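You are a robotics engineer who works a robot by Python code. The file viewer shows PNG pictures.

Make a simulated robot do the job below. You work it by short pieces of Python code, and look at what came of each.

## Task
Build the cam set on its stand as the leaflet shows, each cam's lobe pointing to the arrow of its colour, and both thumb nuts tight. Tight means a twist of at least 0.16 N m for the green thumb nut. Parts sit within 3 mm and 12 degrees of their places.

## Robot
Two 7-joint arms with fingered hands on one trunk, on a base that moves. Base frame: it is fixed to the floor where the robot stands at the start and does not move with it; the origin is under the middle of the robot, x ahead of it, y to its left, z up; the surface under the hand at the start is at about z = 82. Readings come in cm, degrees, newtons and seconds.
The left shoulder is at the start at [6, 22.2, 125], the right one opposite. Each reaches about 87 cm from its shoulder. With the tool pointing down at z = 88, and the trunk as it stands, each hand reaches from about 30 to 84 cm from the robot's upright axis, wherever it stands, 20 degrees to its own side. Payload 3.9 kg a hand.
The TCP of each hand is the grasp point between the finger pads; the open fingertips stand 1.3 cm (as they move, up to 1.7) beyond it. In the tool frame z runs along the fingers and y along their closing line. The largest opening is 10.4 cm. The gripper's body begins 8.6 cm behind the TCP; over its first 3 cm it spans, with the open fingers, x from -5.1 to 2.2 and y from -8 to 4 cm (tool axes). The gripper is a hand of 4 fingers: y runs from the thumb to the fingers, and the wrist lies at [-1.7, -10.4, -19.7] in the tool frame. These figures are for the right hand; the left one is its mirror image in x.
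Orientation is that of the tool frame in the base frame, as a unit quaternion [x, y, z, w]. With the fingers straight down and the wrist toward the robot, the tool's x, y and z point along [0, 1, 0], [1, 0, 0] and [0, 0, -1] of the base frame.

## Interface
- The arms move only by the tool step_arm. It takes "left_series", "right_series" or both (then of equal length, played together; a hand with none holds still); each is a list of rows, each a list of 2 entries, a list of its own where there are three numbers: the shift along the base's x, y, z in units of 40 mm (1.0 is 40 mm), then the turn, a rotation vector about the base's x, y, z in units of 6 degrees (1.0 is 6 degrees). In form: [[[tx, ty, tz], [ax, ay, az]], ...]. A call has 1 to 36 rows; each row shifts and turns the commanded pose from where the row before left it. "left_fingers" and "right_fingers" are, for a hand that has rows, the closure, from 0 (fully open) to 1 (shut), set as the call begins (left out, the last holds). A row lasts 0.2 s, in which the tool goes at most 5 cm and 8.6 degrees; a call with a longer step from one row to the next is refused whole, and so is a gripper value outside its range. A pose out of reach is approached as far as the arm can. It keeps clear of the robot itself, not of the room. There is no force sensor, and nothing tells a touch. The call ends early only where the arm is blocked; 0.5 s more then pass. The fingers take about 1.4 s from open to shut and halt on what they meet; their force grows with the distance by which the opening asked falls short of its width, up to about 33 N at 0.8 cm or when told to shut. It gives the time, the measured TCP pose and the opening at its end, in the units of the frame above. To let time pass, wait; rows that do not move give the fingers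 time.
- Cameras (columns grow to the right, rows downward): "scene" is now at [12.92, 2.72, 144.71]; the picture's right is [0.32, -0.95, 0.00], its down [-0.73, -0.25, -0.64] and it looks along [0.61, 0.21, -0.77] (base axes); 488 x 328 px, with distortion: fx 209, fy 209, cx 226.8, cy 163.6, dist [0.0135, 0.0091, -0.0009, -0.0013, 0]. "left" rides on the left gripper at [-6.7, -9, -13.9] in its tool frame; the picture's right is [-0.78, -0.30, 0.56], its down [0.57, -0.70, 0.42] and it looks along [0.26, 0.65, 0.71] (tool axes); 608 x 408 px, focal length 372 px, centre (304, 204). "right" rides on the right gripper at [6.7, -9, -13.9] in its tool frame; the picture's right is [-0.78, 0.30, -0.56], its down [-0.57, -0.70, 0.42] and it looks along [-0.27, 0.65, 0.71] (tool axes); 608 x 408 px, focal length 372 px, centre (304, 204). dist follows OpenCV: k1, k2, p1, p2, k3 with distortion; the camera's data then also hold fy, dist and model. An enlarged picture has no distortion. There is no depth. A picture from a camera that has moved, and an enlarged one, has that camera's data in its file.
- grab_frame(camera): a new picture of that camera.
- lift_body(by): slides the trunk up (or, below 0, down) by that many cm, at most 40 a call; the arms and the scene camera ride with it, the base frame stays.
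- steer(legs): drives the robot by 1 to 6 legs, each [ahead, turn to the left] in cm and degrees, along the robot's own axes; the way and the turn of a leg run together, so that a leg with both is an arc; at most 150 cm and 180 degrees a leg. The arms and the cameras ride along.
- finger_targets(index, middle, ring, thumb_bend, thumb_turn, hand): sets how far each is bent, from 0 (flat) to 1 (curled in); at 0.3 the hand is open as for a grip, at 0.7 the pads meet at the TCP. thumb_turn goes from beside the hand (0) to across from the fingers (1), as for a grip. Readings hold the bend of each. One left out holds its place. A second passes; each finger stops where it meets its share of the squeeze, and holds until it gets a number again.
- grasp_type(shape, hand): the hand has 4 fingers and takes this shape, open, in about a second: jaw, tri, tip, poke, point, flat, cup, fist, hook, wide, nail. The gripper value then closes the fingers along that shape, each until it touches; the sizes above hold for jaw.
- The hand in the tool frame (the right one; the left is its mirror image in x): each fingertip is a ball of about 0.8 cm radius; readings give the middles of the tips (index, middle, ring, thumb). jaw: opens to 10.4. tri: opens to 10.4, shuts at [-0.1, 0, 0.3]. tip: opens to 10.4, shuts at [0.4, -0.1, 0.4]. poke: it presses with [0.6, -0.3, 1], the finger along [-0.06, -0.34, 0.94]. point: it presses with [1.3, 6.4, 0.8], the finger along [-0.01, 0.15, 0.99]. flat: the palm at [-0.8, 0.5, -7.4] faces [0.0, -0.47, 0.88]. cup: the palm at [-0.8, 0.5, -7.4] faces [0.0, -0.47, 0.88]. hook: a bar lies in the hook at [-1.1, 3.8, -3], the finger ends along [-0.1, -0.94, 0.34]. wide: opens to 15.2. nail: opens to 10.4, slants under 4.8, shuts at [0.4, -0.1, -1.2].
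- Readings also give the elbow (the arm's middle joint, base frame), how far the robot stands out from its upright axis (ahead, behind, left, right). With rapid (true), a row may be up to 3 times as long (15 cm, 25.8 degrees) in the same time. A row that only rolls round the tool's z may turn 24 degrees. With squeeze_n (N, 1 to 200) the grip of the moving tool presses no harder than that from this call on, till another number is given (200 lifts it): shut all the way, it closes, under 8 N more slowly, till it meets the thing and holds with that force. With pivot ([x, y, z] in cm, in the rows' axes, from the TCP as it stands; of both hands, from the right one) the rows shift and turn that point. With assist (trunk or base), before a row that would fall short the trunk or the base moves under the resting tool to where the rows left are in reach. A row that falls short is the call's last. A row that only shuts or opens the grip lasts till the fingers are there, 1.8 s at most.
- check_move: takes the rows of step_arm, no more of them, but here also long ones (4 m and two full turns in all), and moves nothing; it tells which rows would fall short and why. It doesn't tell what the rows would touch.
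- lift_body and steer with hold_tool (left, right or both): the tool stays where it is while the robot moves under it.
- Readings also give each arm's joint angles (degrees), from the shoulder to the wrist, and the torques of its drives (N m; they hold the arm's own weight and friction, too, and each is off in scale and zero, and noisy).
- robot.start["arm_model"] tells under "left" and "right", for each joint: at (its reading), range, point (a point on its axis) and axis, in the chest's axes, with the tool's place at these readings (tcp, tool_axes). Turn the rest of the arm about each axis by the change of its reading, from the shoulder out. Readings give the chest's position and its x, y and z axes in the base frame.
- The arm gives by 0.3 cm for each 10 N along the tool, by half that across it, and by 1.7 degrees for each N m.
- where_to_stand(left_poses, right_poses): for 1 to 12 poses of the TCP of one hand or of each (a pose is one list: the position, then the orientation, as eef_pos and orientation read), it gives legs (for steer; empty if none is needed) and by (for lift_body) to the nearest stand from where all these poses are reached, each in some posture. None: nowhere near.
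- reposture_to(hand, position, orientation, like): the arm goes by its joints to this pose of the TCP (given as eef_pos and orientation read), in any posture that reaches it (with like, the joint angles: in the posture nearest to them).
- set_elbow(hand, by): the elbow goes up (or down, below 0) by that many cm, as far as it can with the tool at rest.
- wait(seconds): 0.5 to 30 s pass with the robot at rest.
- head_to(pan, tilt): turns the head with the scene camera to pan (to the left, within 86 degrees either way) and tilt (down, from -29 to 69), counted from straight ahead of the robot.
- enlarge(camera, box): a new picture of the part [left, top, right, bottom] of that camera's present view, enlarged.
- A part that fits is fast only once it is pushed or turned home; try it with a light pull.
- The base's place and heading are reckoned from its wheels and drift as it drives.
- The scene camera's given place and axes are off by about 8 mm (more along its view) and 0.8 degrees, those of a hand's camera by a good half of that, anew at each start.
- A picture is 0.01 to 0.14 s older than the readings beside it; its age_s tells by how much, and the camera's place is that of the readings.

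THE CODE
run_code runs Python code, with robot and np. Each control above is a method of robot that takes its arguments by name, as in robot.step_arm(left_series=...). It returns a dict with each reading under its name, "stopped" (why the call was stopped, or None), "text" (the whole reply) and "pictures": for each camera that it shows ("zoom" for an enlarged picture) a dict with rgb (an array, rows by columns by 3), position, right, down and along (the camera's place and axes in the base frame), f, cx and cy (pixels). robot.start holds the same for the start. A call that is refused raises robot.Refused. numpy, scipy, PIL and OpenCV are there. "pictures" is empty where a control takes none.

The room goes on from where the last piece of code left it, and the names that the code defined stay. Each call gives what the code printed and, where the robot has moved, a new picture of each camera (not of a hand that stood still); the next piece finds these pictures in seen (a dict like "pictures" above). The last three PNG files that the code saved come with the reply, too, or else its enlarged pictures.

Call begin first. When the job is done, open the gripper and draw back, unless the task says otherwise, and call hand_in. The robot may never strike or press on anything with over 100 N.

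Request:
begin()

```text
The code runs in /workdir/runs/start0.
time: 0.0
left_eef_pos: [32.62, 48.46, 116.75]
left_orientation: [0.707, 0.708, 0.001, -0.001]
left_grip_width: 10.36
left_shape: jaw
left_bend: [0.3, 0.3, 0.3, 0.3, 0.98]
left_fingertips: [[-1.22, 5.84, 0.36], [1.1, 6.01, 0.38], [3.5, 5.98, -0.01], [-0.02, -5.92, 0.11]]
left_joint angles: [-28.4, 54.1, 65.6, 137.5, 84.1, -97.6, 9.4]
left_joint torques: [0.87, 14.59, 7.74, 1.12, -0.72, 0.85, 0.08]
left_elbow: [-3.25, 46.82, 112.01]
right_eef_pos: [55.1, 8.7, 112.34]
right_orientation: [0.707, 0.707, 0.0, 0.0]
right_grip_width: 10.36
right_shape: jaw
right_bend: [0.3, 0.3, 0.3, 0.3, 0.98]
right_fingertips: [[1.18, 5.85, 0.2], [-1.1, 5.98, 0.34], [-3.51, 5.84, -0.05], [0.08, -5.94, 0.07]]
right_joint angles: [93.6, 34.5, -68.1, 88.9, -117.3, 85.8, -106.5]
right_joint torques: [17.82, 4.32, 9.4, -0.96, 0.05, -0.21, 0.01]
right_elbow: [37.24, -26.5, 131.25]
trunk travel left (down, up): [-70.0, 24.0]
robot x, y, heading: [-0.09, -0.08, -0.1]
stands out: [62.9, 23.5, 54.0, 32.7]
chest position: [-0.05, -0.05, 124.7]
chest axes: [[1.0, 0.0, -0.0001], [0.0, 1.0, -0.0002], [0.0001, 0.0002, 1.0]]
head pan, tilt: [18.8, 50.2]
at 0 s; pictures: scene, right, left
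```

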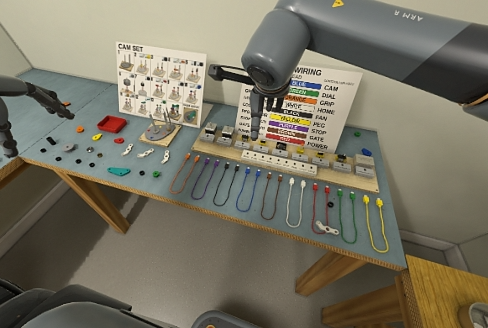

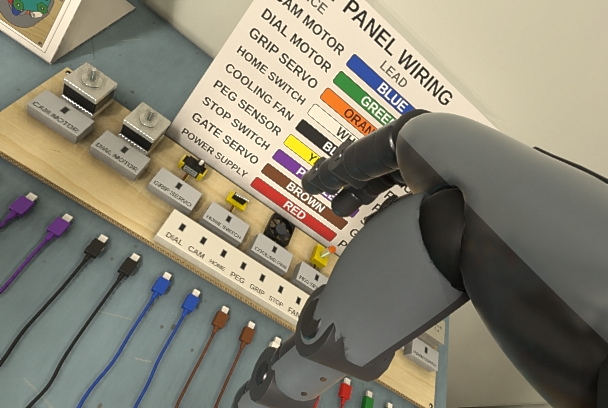

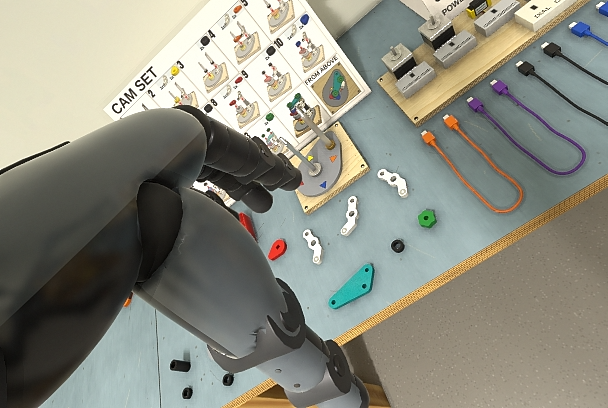

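```python
print(robot.start.keys())
print(robot.start['arm_model'])
r=robot.enlarge(camera="scene", box=[110,35,215,135])
print(r['text'])
r=robot.enlarge(camera="scene", box=[30,100,200,200])
```

```text
dict_keys(['stopped', 'text', 'time', 'left_eef_pos', 'left_orientation', 'left_grip_width', 'left_shape', 'left_bend', 'left_fingertips', 'left_joint angles', 'left_joint torques', 'left_elbow', 'right_eef_pos', 'right_orientation', 'right_grip_width', 'right_shape', 'right_bend', 'right_fingertips', 'right_joint angles', 'right_joint torques', 'right_elbow', 'trunk travel left (down, up)', 'robot x, y, heading', 'stands out', 'chest position', 'chest axes', 'head pan, tilt', 'pictures', 'arm_model'])
{'left': {'at': [-28.43, 54.05, 65.64, 137.46, 84.12, -97.57, 9.37], 'range': [[-66.0, 170.0], [-23.0, 147.0], [-147.0, 147.0], [2.0, 144.0], [-164.0, 164.0], [-115.0, 115.0], [-172.0, 172.0]], 'point': [[6.98, 15.33, 0.01], [6.0, 22.21, 0.25], [2.7, 28.99, -4.04], [-3.15, 46.62, -12.61], [5.1, 47.78, -4.97], [22.17, 50.1, 11.72], [25.48, 50.1, 7.33]], 'axis': [[0.0, -0.9553, -0.2957], [0.8794, 0.1408, -0.4547], [0.3809, -0.7811, 0.4948], [0.6834, -0.1226, -0.7197], [-0.7017, 0.1617, -0.6939], [-0.1304, -0.9866, -0.098], [-0.6019, 0.0003, 0.7986]], 'slides': [False, False, False, False, False, False, False], 'tcp': [32.61, 48.42, -7.94], 'tool_axes': [[0.0003, 1.0, -0.0001], [1.0, -0.0003, 0.0001], [0.0001, -0.0001, -1.0]]}, 'right': {'at': [93.57, 34.45, -68.11, 88.85, -117.26, 85.83, -106.55], 'range': [[-66.0, 170.0], [-23.0, 147.0], [-147.0, 147.0], [2.0, 144.0], [-164.0, 164.0], [-115.0, 115.0], [-172.0, 172.0]], 'point': [[6.98, -15.38, 0.01], [9.03, -21.68, 2.09], [17.3, -23.99, 3.34], [37.34, -26.51, 6.6], [43.12, -16.93, 8.26], [44.68, 6.98, 7.32], [47.99, 6.98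, 2.93]], 'axis': [[0.0, -0.9554, 0.2954], [0.0624, -0.2948, -0.9535], [0.9531, -0.266, 0.1446], [-0.1684, -0.0686, 0.9833], [0.2706, 0.956, 0.113], [-0.7655, 0.2849, -0.577], [0.602, 0.0001, -0.7985]], 'slides': [False, False, False, False, False, False, False], 'tcp': [55.13, 8.66, -12.33], 'tool_axes': [[0.0, 1.0, 0.0001], [1.0, 0.0, 0.0002], [0.0002, 0.0001, -1.0]]}}
3.30 times; it has an f, cx and cy of its own
at 0 s; pictures: 002_zoom.png, 003_zoom.png
```

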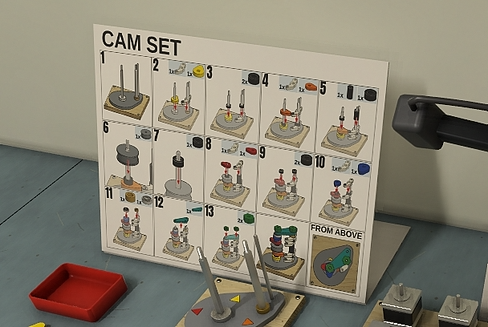

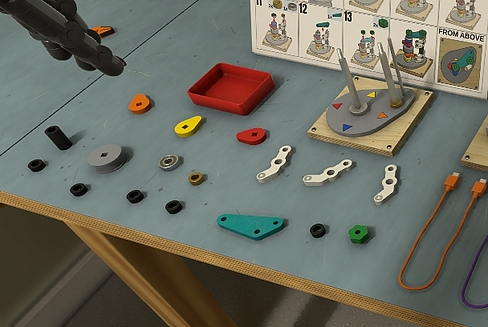

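```python
import PIL.Image as I
def save(p,name,scale=1):
    im=I.fromarray(np.asarray(p['rgb']).astype('uint8'))
    if scale!=1: im=im.resize((int(im.width*scale),int(im.height*scale)),I.LANCZOS)
    im.save(name)
def zoom(cam,box,name=None,scale=1):
    r=robot.enlarge(camera=cam,box=list(box))
    p=r['pictures']['zoom']
    if name: save(p,name,scale)
    return p
a=zoom('scene',[115,48,170,85],'a.png',2)
b=zoom('scene',[155,52,210,89],'b.png',2)
c=zoom('scene',[115,72,170,109],'c.png',2)
print({k:v for k,v in a.items() if k!='rgb'})
```

```text
{'position': array([ 12.92,   2.72, 144.71]), 'right': array([ 3.230e-01, -9.464e-01,  1.000e-04]), 'down': array([-0.7271, -0.2482, -0.6401]), 'along': array([ 0.6058,  0.2067, -0.7683]), 'f': 1859.5, 'cx': 986.3, 'cy': 1019.6, 'age_s': 0.048}
at 0 s; pictures: a.png, b.png, c.png
```

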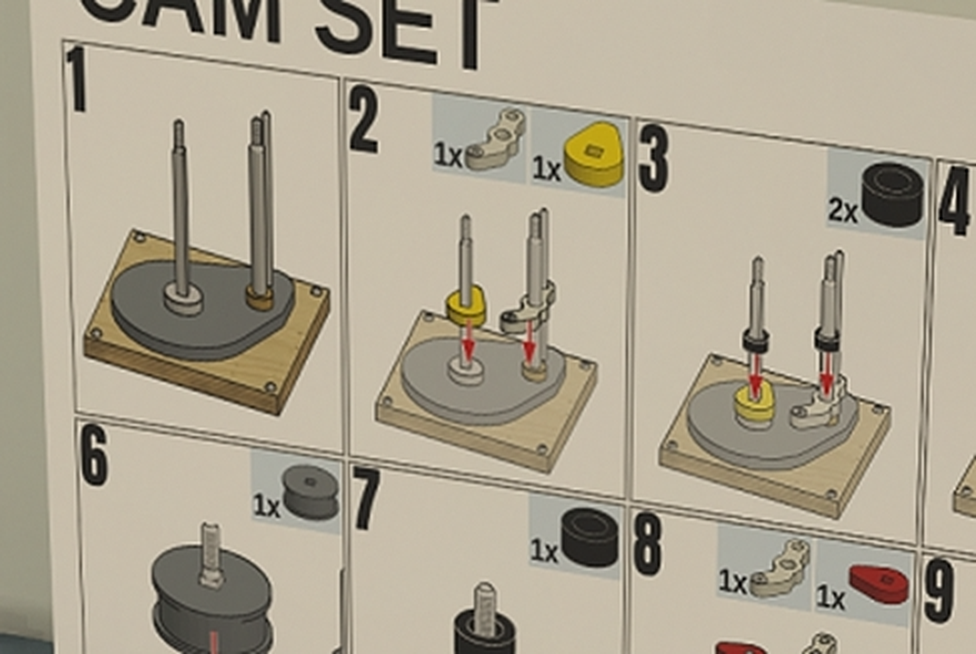

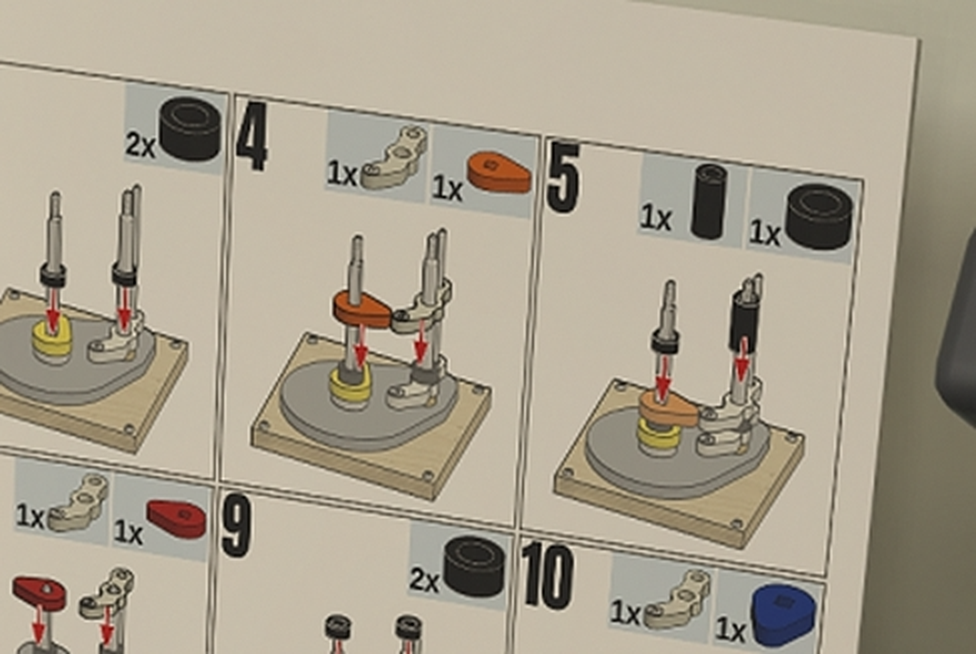

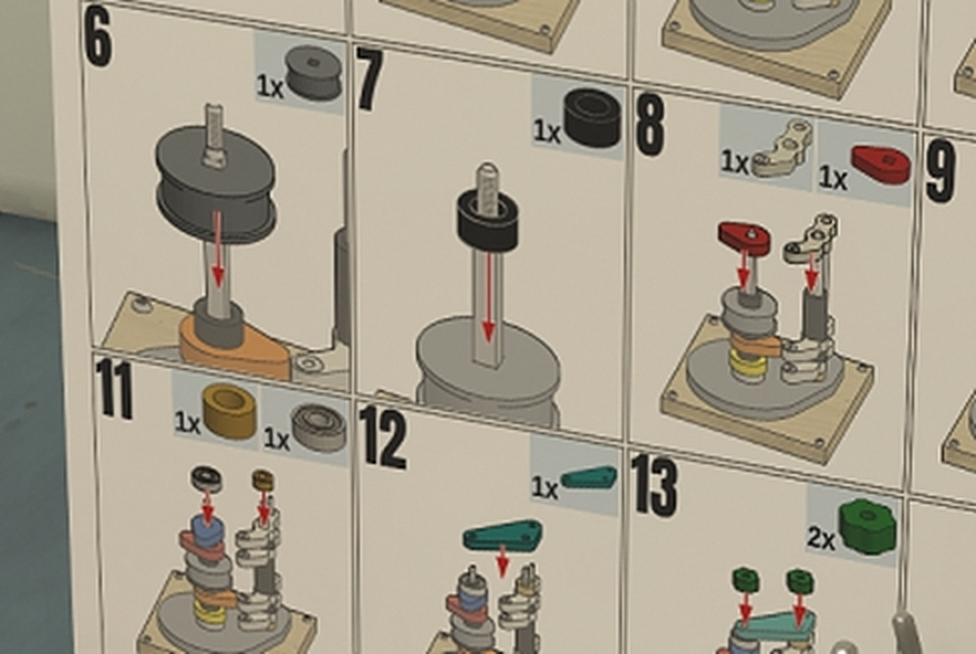

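```python
a=zoom('scene',[155,72,210,109],'a.png',2)
b=zoom('scene',[115,90,170,127],'b.png',2)
c=zoom('scene',[155,95,210,132],'c.png',2)
```

```text
at 0 s; pictures: a.png, b.png, c.png
```

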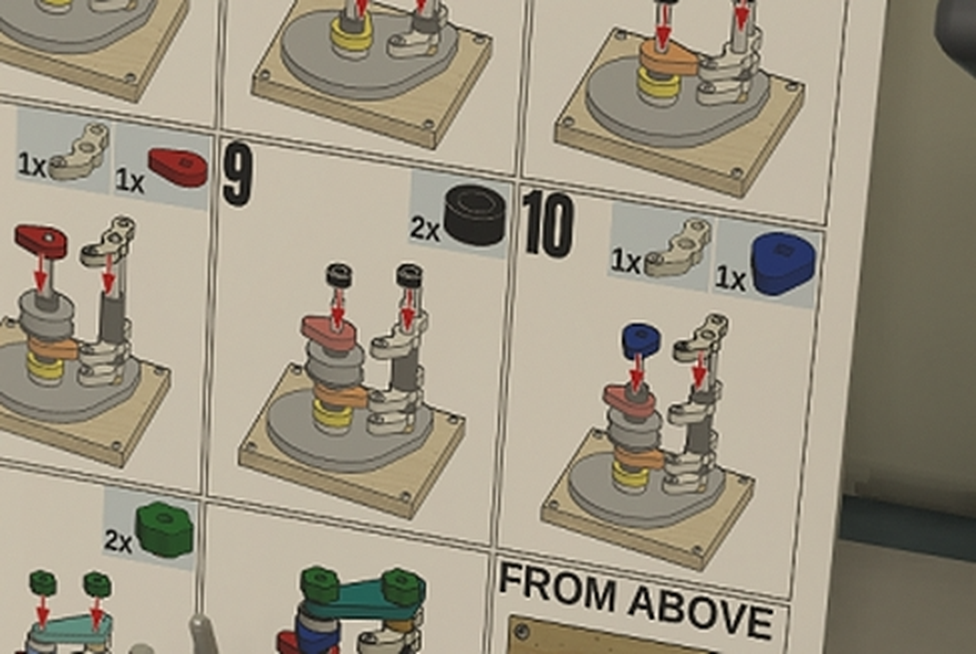

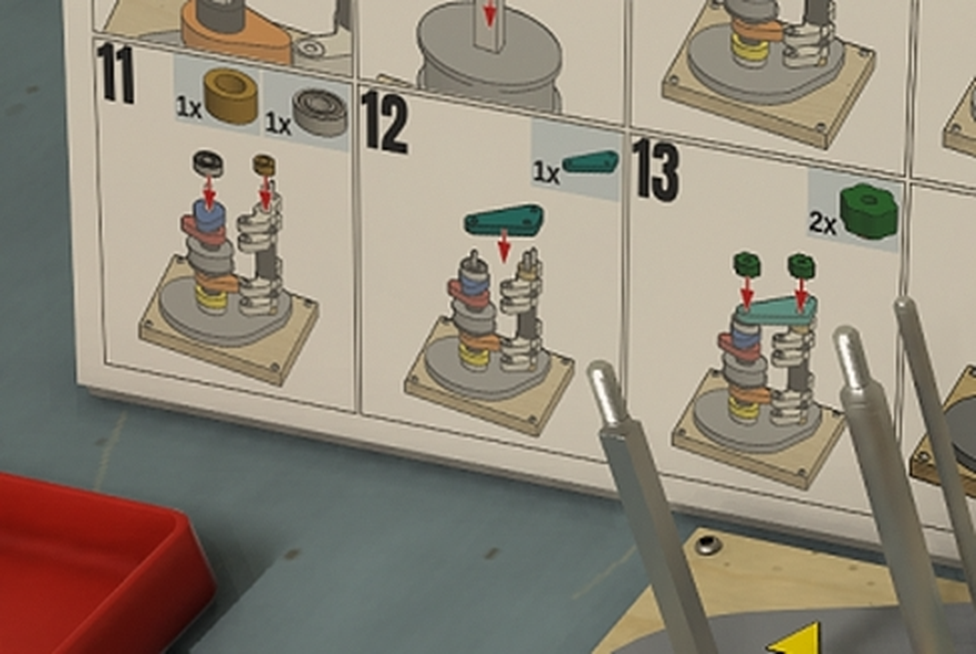

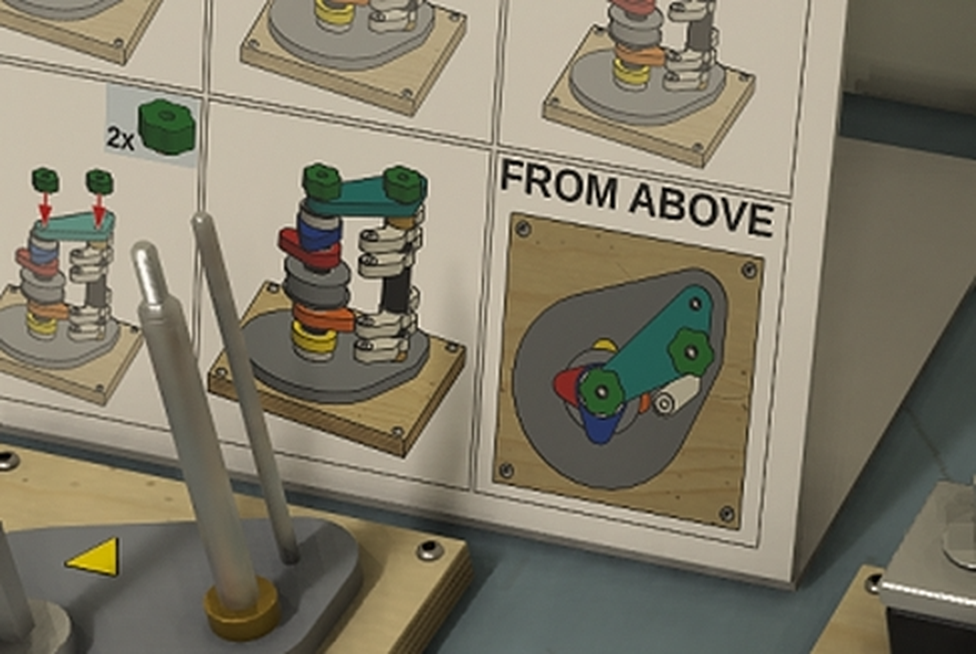

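```python
a=zoom('scene',[300,170,390,250],'a.png',2)
b=zoom('scene',[330,115,400,180],'b.png',2)
c=zoom('scene',[0,60,120,180],'c.png',2)
```

```text
at 0 s; pictures: a.png, b.png, c.png
```

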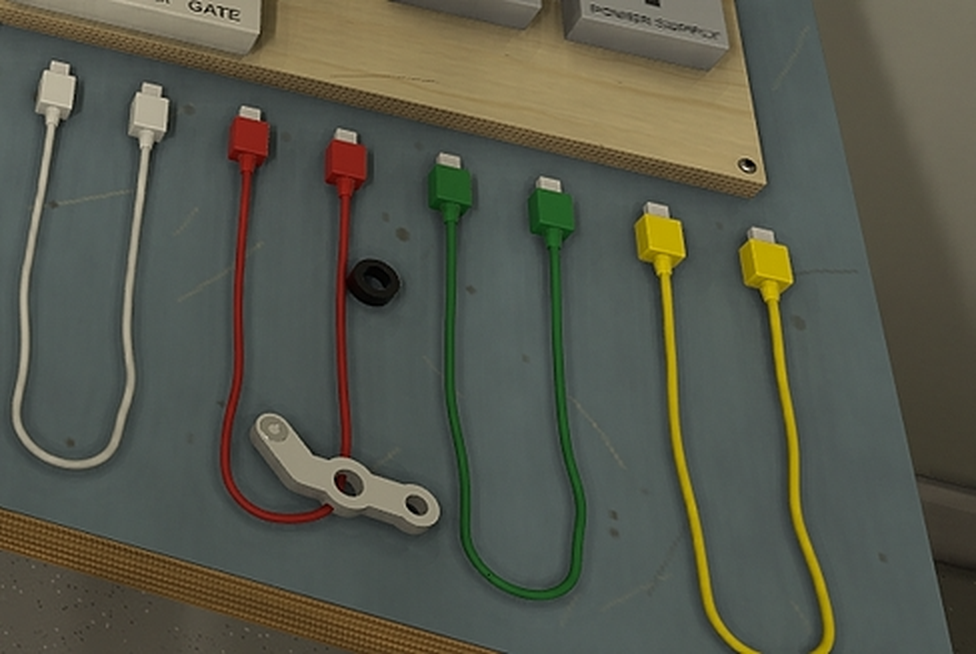

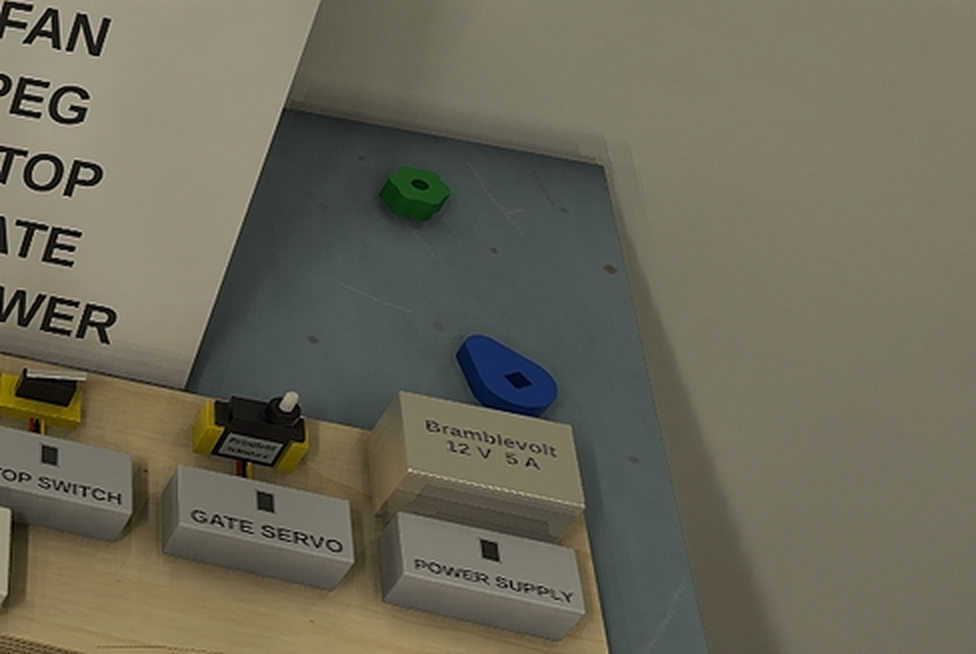

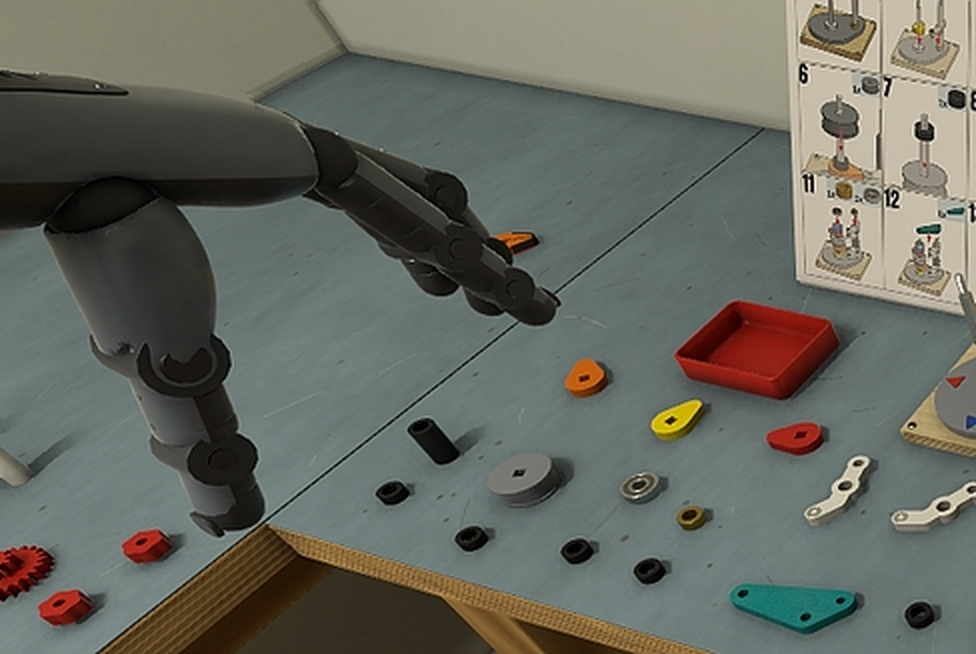

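```python
import cv2, json
from scipy.spatial.transform import Rotation as Rot
def ray(p,u,v):
    f=p['f']; fy=p.get('fy',f)
    x=(u-p['cx'])/f; y=(v-p['cy'])/fy
    if p.get('dist') is not None:
        K=np.array([[f,0,p['cx']],[0,fy,p['cy']],[0,0,1.]])
        x,y=cv2.undistortPoints(np.array([[[u,v]]],float),K,np.array(p['dist'],float))[0,0]
    d=np.array(p['along'])+x*np.array(p['right'])+y*np.array(p['down'])
    return np.array(p['position'],float),d/np.linalg.norm(d)
def onz(p,u,v,z):
    o,d=ray(p,u,v); return o+d*(z-o[2])/d[2]
def proj(p,X):
    X=np.asarray(X,float)-np.array(p['position'])
    z=X@np.array(p['along']); x=X@np.array(p['right'])/z; y=X@np.array(p['down'])/z
    if p.get('dist') is not None:
        k1,k2,p1,p2,k3=p['dist']; r2=x*x+y*y; k=1+k1*r2+k2*r2**2+k3*r2**3
        x,y=x*k+2*p1*x*y+p2*(r2+2*x*x), y*k+p1*(r2+2*y*y)+2*p2*x*y
    return np.stack([p['cx']+p['f']*x,p['cy']+p.get('fy',p['f'])*y],-1)
S0=robot.start['pictures']['scene']
print({k:v for k,v in S0.items() if k!='rgb'})
for n,(u,v) in dict(edgeL=(27,160),edgeR=(406,268),backR=(376,131),shaft=(157,132),post=(170,129),lever4=(327,229),sp6=(331,204),nut2=(357,134),blue=(366,153),plate=(119,171),nut=(156,174),pulley=(64,148),leafL=(119,111),leafR=(199,127)).items():
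    print(n,onz(S0,u,v,82).round(1))
r=robot.head_to(pan=70,tilt=45); save(r['pictures']['scene'],'a.png',2)
r=robot.head_to(pan=-50,tilt=50); save(r['pictures']['scene'],'b.png',2)
r=robot.head_to(pan=10,tilt=69); save(r['pictures']['scene'],'c.png',2)
print(r['text'])
```

```text
{'position': array([ 12.92,   2.72, 144.71]), 'right': array([ 3.230e-01, -9.464e-01,  1.000e-04]), 'down': array([-0.7271, -0.2482, -0.6401]), 'along': array([ 0.6058,  0.2067, -0.7683]), 'f': 209.0, 'cx': 226.8, 'cy': 163.6, 'fy': 209.0, 'dist': array([ 0.0135,  0.0091, -0.0009, -0.0013,  0.    ]), 'model': 'radial', 'age_s': 0.048}
edgeL [39.  93.3 82. ]
edgeR [ 43.1 -38.6  82. ]
backR [101.6 -37.2  82. ]
shaft [69.6 54.9 82. ]
post [73.3 50.4 82. ]
lever4 [ 47.5 -18.2  82. ]
sp6 [ 57.  -19.2  82. ]
nut2 [ 96.9 -29.2  82. ]
blue [ 85.8 -32.   82. ]
plate [45.8 56.9 82. ]
nut [49. 43. 82.]
pulley [48.6 85.4 82. ]
leafL [77.  80.3 82. ]
leafR [78.8 38.6 82. ]
Traceback (most recent call last):
  File "code5", line 25, in <module>
    r=robot.head_to(pan=70,tilt=45); save(r['pictures']['scene'],'a.png',2)
                                          ~~~~~~~~~~~~~^^^^^^^^^
KeyError: 'scene'
at 2 s; pictures: scene
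```

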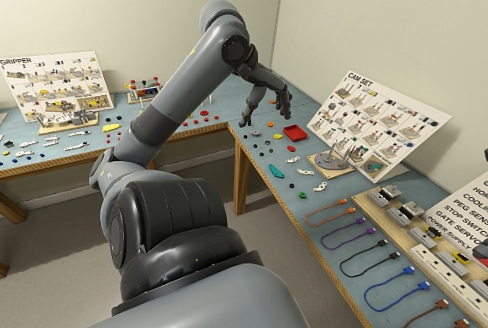

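```python
def grab(cam,name=None,scale=1):
    r=robot.grab_frame(camera=cam); p=r['pictures'][cam]
    if name: save(p,name,scale)
    return p
SL=grab('scene','a.png',2)
r=robot.head_to(pan=-50,tilt=50); SR=grab('scene','b.png',2)
r=robot.head_to(pan=0,tilt=69); SD=grab('scene','c.png',2)
print(r['text'])
```

```text
time: 5.6
left_eef_pos: [32.62, 48.45, 116.75]
left_orientation: [0.707, 0.708, 0.001, -0.001]
left_grip_width: 10.36
left_shape: jaw
left_bend: [0.3, 0.3, 0.3, 0.3, 0.98]
left_fingertips: [[-1.22, 5.84, 0.36], [1.1, 6.01, 0.38], [3.5, 5.98, -0.01], [-0.02, -5.92, 0.11]]
left_joint angles: [-28.4, 54.1, 65.6, 137.5, 84.1, -97.6, 9.4]
left_joint torques: [0.72, 14.58, 7.56, 1.11, -0.71, 0.84, 0.11]
left_elbow: [-3.25, 46.82, 112.01]
right_eef_pos: [55.1, 8.7, 112.35]
right_orientation: [0.707, 0.707, 0.0, 0.0]
right_grip_width: 10.36
right_shape: jaw
right_bend: [0.3, 0.3, 0.3, 0.3, 0.98]
right_fingertips: [[1.18, 5.85, 0.2], [-1.1, 5.98, 0.34], [-3.51, 5.84, -0.05], [0.08, -5.94, 0.07]]
right_joint angles: [93.6, 34.5, -68.1, 88.9, -117.3, 85.8, -106.6]
right_joint torques: [17.79, 4.63, 9.44, -1.0, 0.06, -0.16, 0.04]
right_elbow: [37.24, -26.5, 131.25]
trunk travel left (down, up): [-70.0, 24.0]
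robot x, y, heading: [-0.09, -0.08, -0.1]
stands out: [62.9, 23.5, 54.0, 32.7]
chest position: [-0.05, -0.05, 124.7]
chest axes: [[1.0, 0.0, -0.0001], [0.0, 1.0, -0.0002], [0.0001, 0.0002, 1.0]]
head pan, tilt: [0.0, 68.8]
at 6 s; pictures: scene, a.png, b.png, c.png
```

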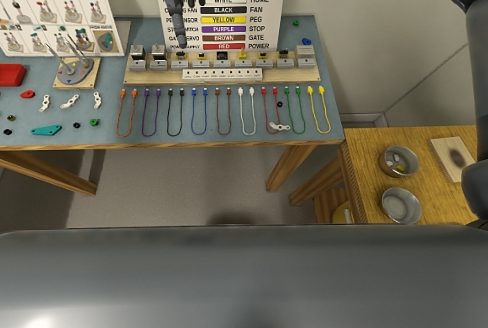

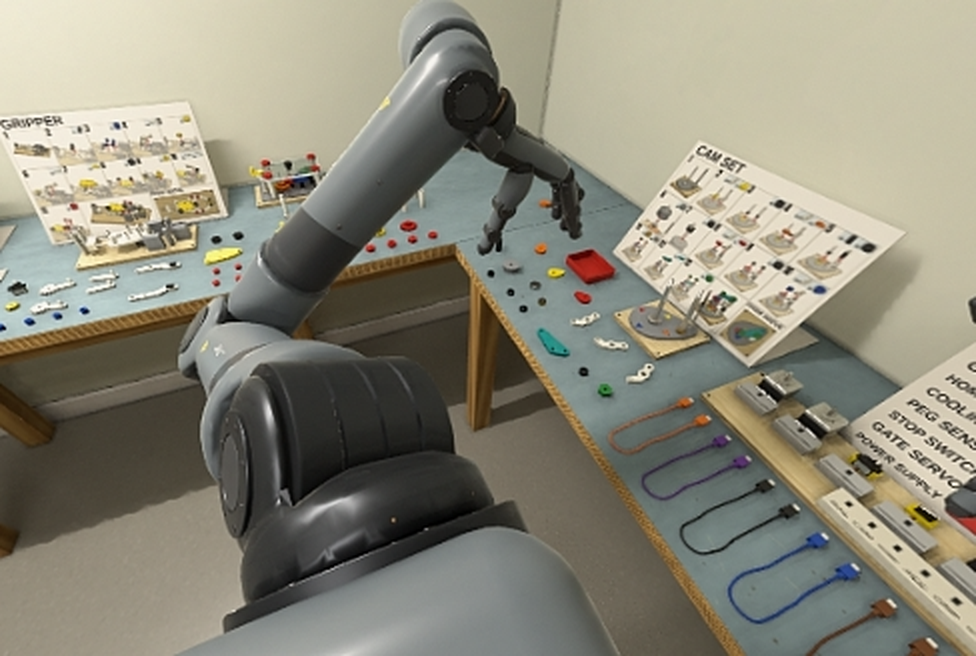

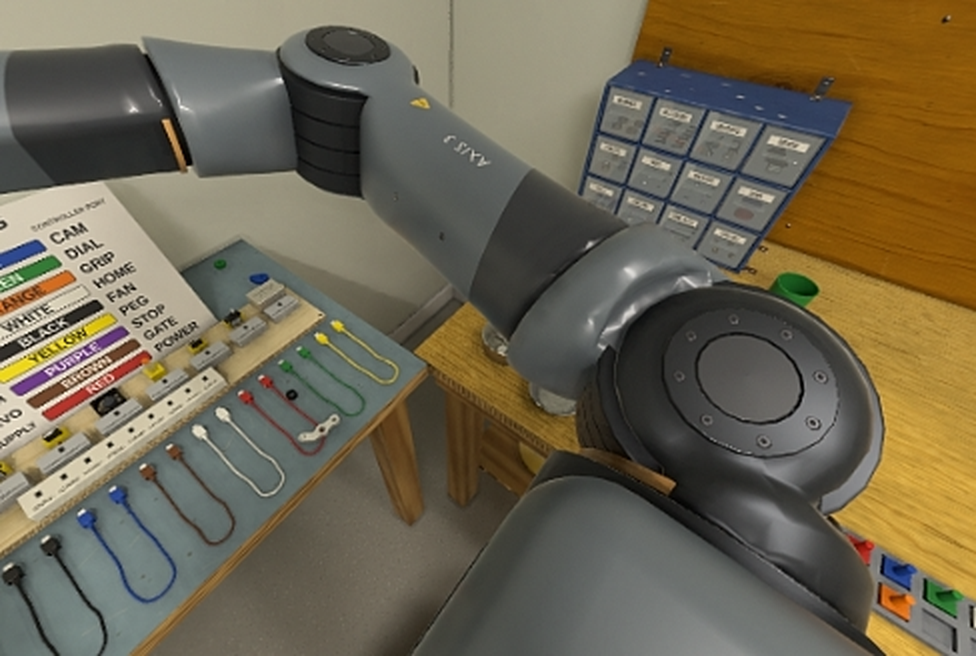

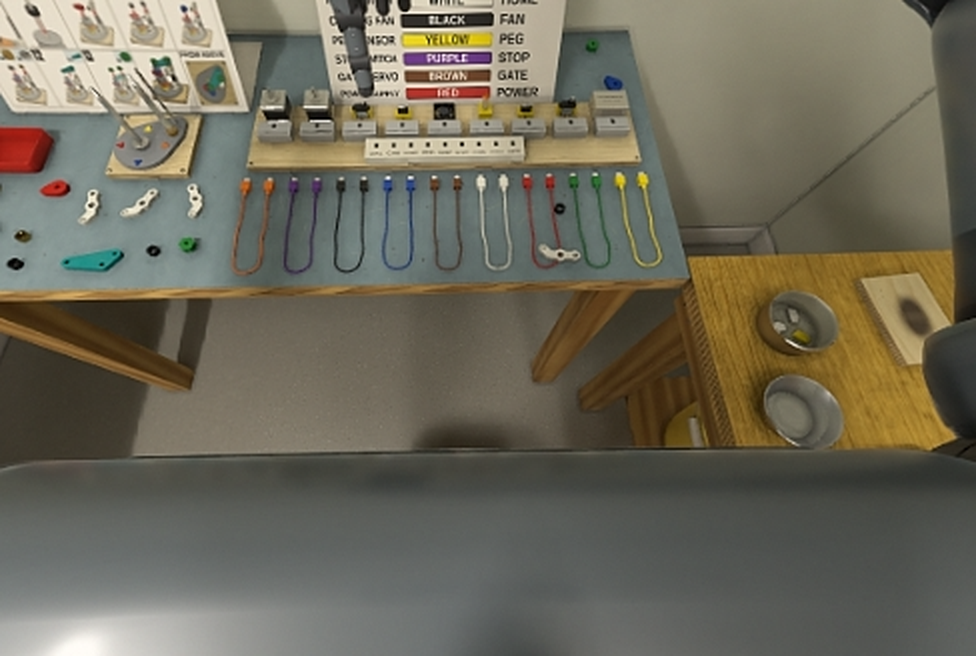

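```python
import time
robot.head_to(pan=25,tilt=45)
r=robot.grasp_type(shape='nail',hand='right')
r=robot.grasp_type(shape='nail',hand='left')
print(r['text'])
Z=[[0,0,0],[0,0,0]]
for c in (0.5,0.7,0.85,1.0):
    r=robot.step_arm(left_series=[Z]*3,right_series=[Z]*3,left_fingers=c,right_fingers=c)
    print(c,r['time'],r['right_grip_width'],r['right_fingertips'],r['right_bend'],r['left_grip_width'],r['left_fingertips'],r['right_eef_pos'])
print(r['pictures'].keys())
```

```text
time: 8.7
left_eef_pos: [32.62, 48.45, 116.76]
left_orientation: [0.707, 0.708, 0.001, -0.001]
left_grip_width: 9.8
left_shape: nail
left_bend: [0.32, 0.92, 0.93, 0.3, 0.98]
left_fingertips: [[-1.16, 5.78, 0.31], [1.1, -0.27, -4.42], [3.01, -0.68, -5.15], [-0.02, -5.92, 0.11]]
left_joint angles: [-28.4, 54.0, 65.7, 137.5, 84.1, -97.6, 9.4]
left_joint torques: [0.92, 14.55, 7.61, 1.24, -0.67, 0.89, 0.08]
left_elbow: [-3.25, 46.82, 112.01]
right_eef_pos: [55.09, 8.7, 112.35]
right_orientation: [0.707, 0.707, 0.0, 0.0]
right_grip_width: 9.82
right_shape: nail
right_bend: [0.32, 0.93, 0.95, 0.3, 0.98]
right_fingertips: [[1.19, 5.76, 0.39], [-1.07, -0.25, -4.59], [-3.08, -0.73, -5.42], [0.08, -5.94, 0.07]]
right_joint angles: [93.6, 34.5, -68.1, 88.9, -117.3, 85.8, -106.6]
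right_joint torques: [17.72, 4.49, 9.48, -0.71, 0.07, -0.19, 0.04]
right_elbow: [37.24, -26.5, 131.25]
trunk travel left (down, up): [-70.0, 24.0]
robot x, y, heading: [-0.09, -0.08, -0.1]
stands out: [61.9, 23.5, 54.0, 32.7]
chest position: [-0.06, -0.05, 124.7]
chest axes: [[1.0, 0.0, -0.0001], [0.0, 1.0, -0.0002], [0.0001, 0.0002, 1.0]]
head pan, tilt: [25.0, 45.0]
0.5 10.3 5.17 [[1.01, 3.3, -0.83], [-1.04, -0.28, -4.48], [-3.08, -0.73, -5.42], [0.08, -3.36, -1.09]] [0.57, 0.93, 0.95, 0.4, 1.0] 5.17 [[-0.97, 3.26, -0.93], [1.13, -0.29, -4.52], [2.96, -0.79, -5.36], [-0.11, -3.47, -1.08]] [55.09, 8.7, 112.35]
0.7 11.9 3.03 [[0.94, 2.24, -1.31], [-1.05, -0.35, -4.59], [-3.08, -0.73, -5.42], [-0.01, -2.34, -1.27]] [0.71, 0.93, 0.95, 0.5, 1.0] 3.05 [[-1.01, 2.2, -1.22], [1.04, -0.34, -4.62], [2.96, -0.79, -5.36], [0.01, -2.45, -1.26]] [55.09, 8.7, 112.35]
0.85 13.3 1.48 [[0.76, 1.41, -1.22], [-1.05, -0.35, -4.59], [-3.08, -0.73, -5.42], [0.11, -1.52, -1.29]] [0.73, 0.93, 0.95, 0.5, 1.0] 1.49 [[-0.8, 1.41, -1.21], [1.04, -0.34, -4.62], [2.96, -0.79, -5.36], [0.02, -1.59, -1.31]] [55.09, 8.7, 112.35]
1.0 15.0 0.02 [[0.75, -0.49, -1.72], [-1.1, -0.32, -5.12], [-2.98, -0.71, -5.87], [-0.29, 0.23, -1.81]] [0.8, 0.96, 0.99, 0.93, 1.0] 0.01 [[-0.66, -0.43, -1.58], [1.04, -0.29, -5.15], [2.97, -0.66, -5.85], [0.33, 0.18, -1.79]] [55.1, 8.7, 112.35]
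dict_keys([])
at 15 s; pictures: scene, right, left
```

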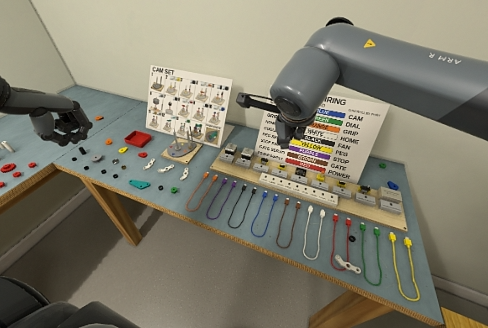

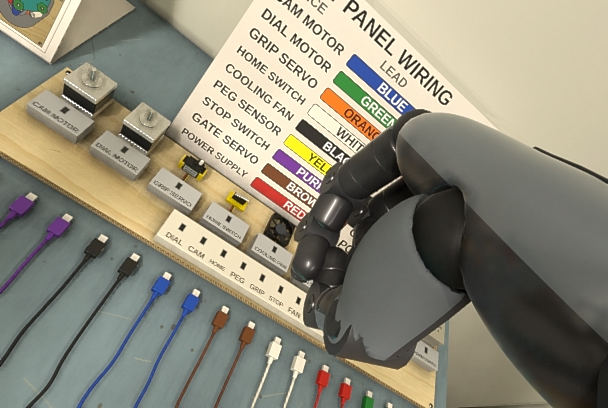

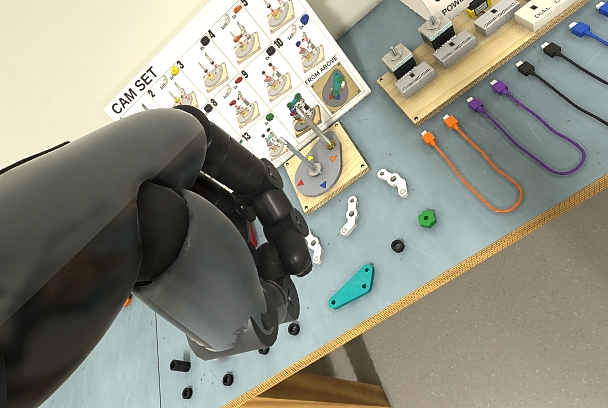

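```python
R_={}
def upd(r):
    global R_
    if 'left_eef_pos' in r: R_=r
    return r
def pos(h): return np.array(R_[h+'_eef_pos'],float)
def rot(h): return Rot.from_quat(R_[h+'_orientation'])
def tips(h): return np.array(R_[h+'_fingertips'],float)
def tipsw(h): return pos(h)+rot(h).apply(tips(h))
upd(r)
def fing(h,c,n=3,sq=None):
    kw={h+'_series':[Z]*n,h+'_fingers':float(c)}
    if sq: kw['squeeze_n']=sq
    return upd(robot.step_arm(**kw))
for sh in ('tip','tri','nail'):
    upd(robot.grasp_type(shape=sh,hand='right'))
    print(sh)
    for c in (0.3,0.5,0.6,0.7,0.8,0.9,0.95):
        r=fing('right',c,2)
        print(c,r['right_grip_width'],r['right_fingertips'],r['right_bend'])
        if c==0.8: grab('right',sh+'.png')
```

```text
tip
0.3 7.17 [[1.21, 4.22, 0.36], [-1.16, -0.4, -4.59], [-3.04, -0.66, -5.4], [0.11, -4.4, 0.34]] [0.43, 0.93, 0.95, 0.43, 0.99]
0.5 5.08 [[1.09, 3.22, 0.34], [-1.16, -0.4, -4.59], [-3.04, -0.66, -5.4], [-0.01, -3.43, 0.32]] [0.51, 0.93, 0.95, 0.51, 1.0]
0.6 4.03 [[0.83, 2.78, 0.43], [-1.12, -0.29, -4.48], [-3.03, -0.65, -5.35], [-0.01, -2.93, 0.28]] [0.54, 0.93, 0.95, 0.55, 1.0]
0.7 2.95 [[0.89, 2.37, 0.38], [-1.07, -0.35, -4.58], [-2.95, -0.7, -5.41], [0.05, -2.37, 0.25]] [0.58, 0.93, 0.95, 0.59, 1.0]
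0.8 1.86 [[0.83, 1.71, 0.39], [-1.07, -0.35, -4.58], [-2.95, -0.7, -5.41], [0.03, -1.92, 0.34]] [0.62, 0.93, 0.95, 0.62, 1.0]
0.9 0.9 [[0.82, 1.0, 0.43], [-1.07, -0.41, -4.65], [-3.04, -0.7, -5.51], [0.01, -1.33, 0.15]] [0.68, 0.93, 0.95, 0.66, 1.0]
0.95 0.5 [[0.8, 0.94, 0.41], [-1.1, -0.25, -4.46], [-3.03, -0.71, -5.3], [0.0, -1.08, 0.27]] [0.69, 0.93, 0.95, 0.68, 1.0]
tri
0.3 7.1 [[1.08, 4.35, 0.32], [-1.17, 4.41, 0.41], [-3.01, -0.71, -5.37], [0.03, -4.43, 0.27]] [0.42, 0.42, 0.95, 0.43, 0.99]
0.5 4.98 [[0.98, 3.31, 0.39], [-1.06, 3.33, 0.43], [-3.01, -0.71, -5.37], [-0.02, -3.41, 0.28]] [0.5, 0.5, 0.95, 0.51, 1.0]
0.6 3.85 [[0.91, 2.87, 0.39], [-1.08, 2.8, 0.43], [-3.01, -0.71, -5.37], [-0.01, -2.71, 0.34]] [0.54, 0.55, 0.95, 0.56, 1.0]
0.7 3.06 [[0.92, 2.27, 0.39], [-1.1, 2.27, 0.36], [-3.01, -0.71, -5.37], [-0.02, -2.35, 0.27]] [0.58, 0.58, 0.95, 0.58, 1.0]
0.8 1.89 [[0.86, 1.83, 0.42], [-1.11, 1.74, 0.31], [-3.01, -0.71, -5.37], [-0.04, -1.7, 0.41]] [0.63, 0.63, 0.95, 0.63, 1.0]
0.9 0.95 [[0.67, 0.83, 0.15], [-1.13, 0.79, 0.17], [-3.05, -0.66, -5.72], [0.13, -0.26, -0.11]] [0.71, 0.71, 0.97, 0.77, 1.0]
0.95 0.55 [[0.75, 1.14, 0.44], [-1.06, 1.1, 0.4], [-2.98, -0.59, -5.36], [-0.02, -1.11, 0.28]] [0.67, 0.68, 0.95, 0.68, 1.0]
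nail
0.3 7.16 [[1.02, 3.74, 0.49], [-1.11, -0.39, -4.62], [-3.02, -0.71, -5.58], [-0.04, -3.87, 0.33]] [0.47, 0.93, 0.96, 0.43, 0.99]
0.5 5.22 [[0.98, 3.28, -0.88], [-1.14, -0.36, -4.6], [-3.0, -0.63, -5.36], [0.06, -3.42, -0.97]] [0.57, 0.93, 0.95, 0.4, 1.0]
0.6 4.14 [[0.99, 2.64, -1.18], [-1.05, -0.43, -4.59], [-3.0, -0.63, -5.36], [-0.04, -3.04, -1.31]] [0.65, 0.93, 0.95, 0.42, 1.0]
0.7 3.06 [[0.86, 2.19, -1.19], [-1.09, -0.35, -4.63], [-3.0, -0.63, -5.36], [0.16, -2.39, -1.37]] [0.7, 0.93, 0.95, 0.5, 1.0]
0.8 2.11 [[0.97, 1.66, -1.17], [-1.09, -0.35, -4.63], [-3.0, -0.63, -5.36], [0.02, -1.91, -1.25]] [0.72, 0.93, 0.95, 0.5, 1.0]
0.9 0.95 [[0.82, 1.15, -1.14], [-1.09, -0.35, -4.63], [-3.0, -0.63, -5.36], [0.1, -1.42, -1.23]] [0.74, 0.93, 0.95, 0.5, 1.0]
0.95 0.43 [[0.87, 0.81, -1.27], [-1.09, -0.43, -4.58], [-3.0, -0.63, -5.36], [0.13, -0.98, -1.42]] [0.75, 0.93, 0.95, 0.52, 1.0]
at 49 s; pictures: scene, right, tip.png, tri.png, nail.png
```

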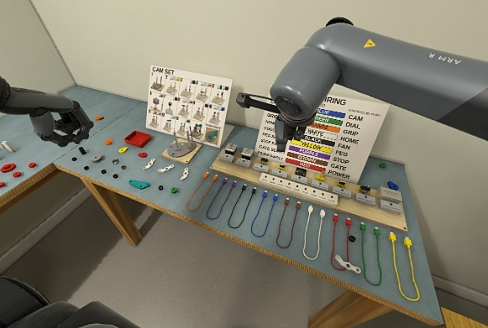

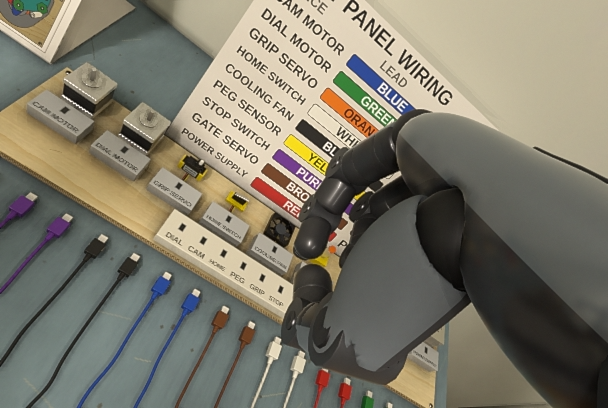

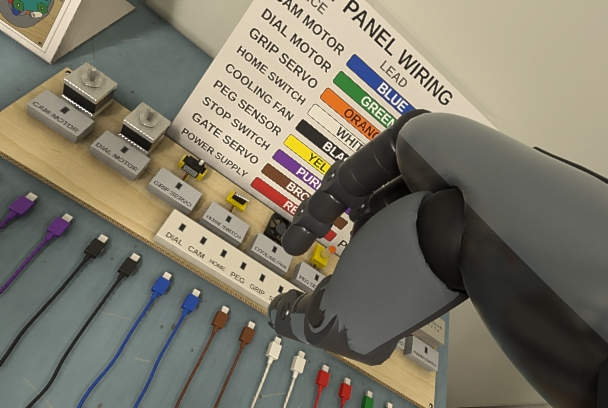

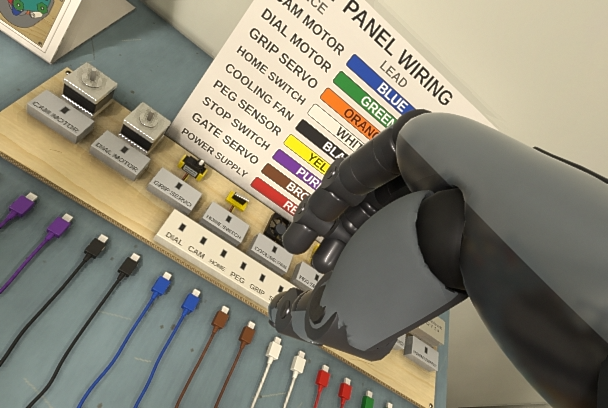

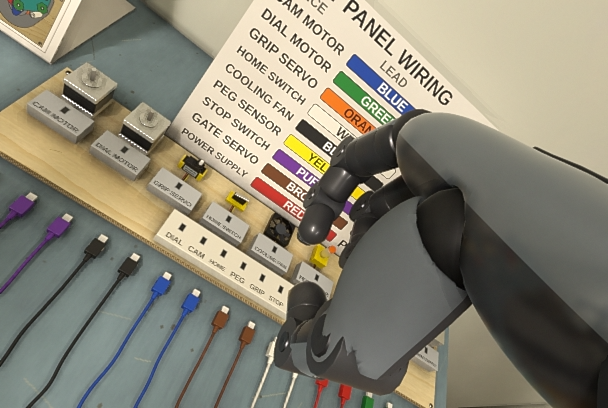

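```python
r=fing('left',0.3,2)
a=zoom('left',[265,105,385,215],'a.png',2)
b=zoom('left',[260,160,450,320],'b.png',2)
c=zoom('left',[300,55,375,125],'c.png',2)
```

```text
at 52 s; pictures: scene, left, a.png, b.png, c.png
```

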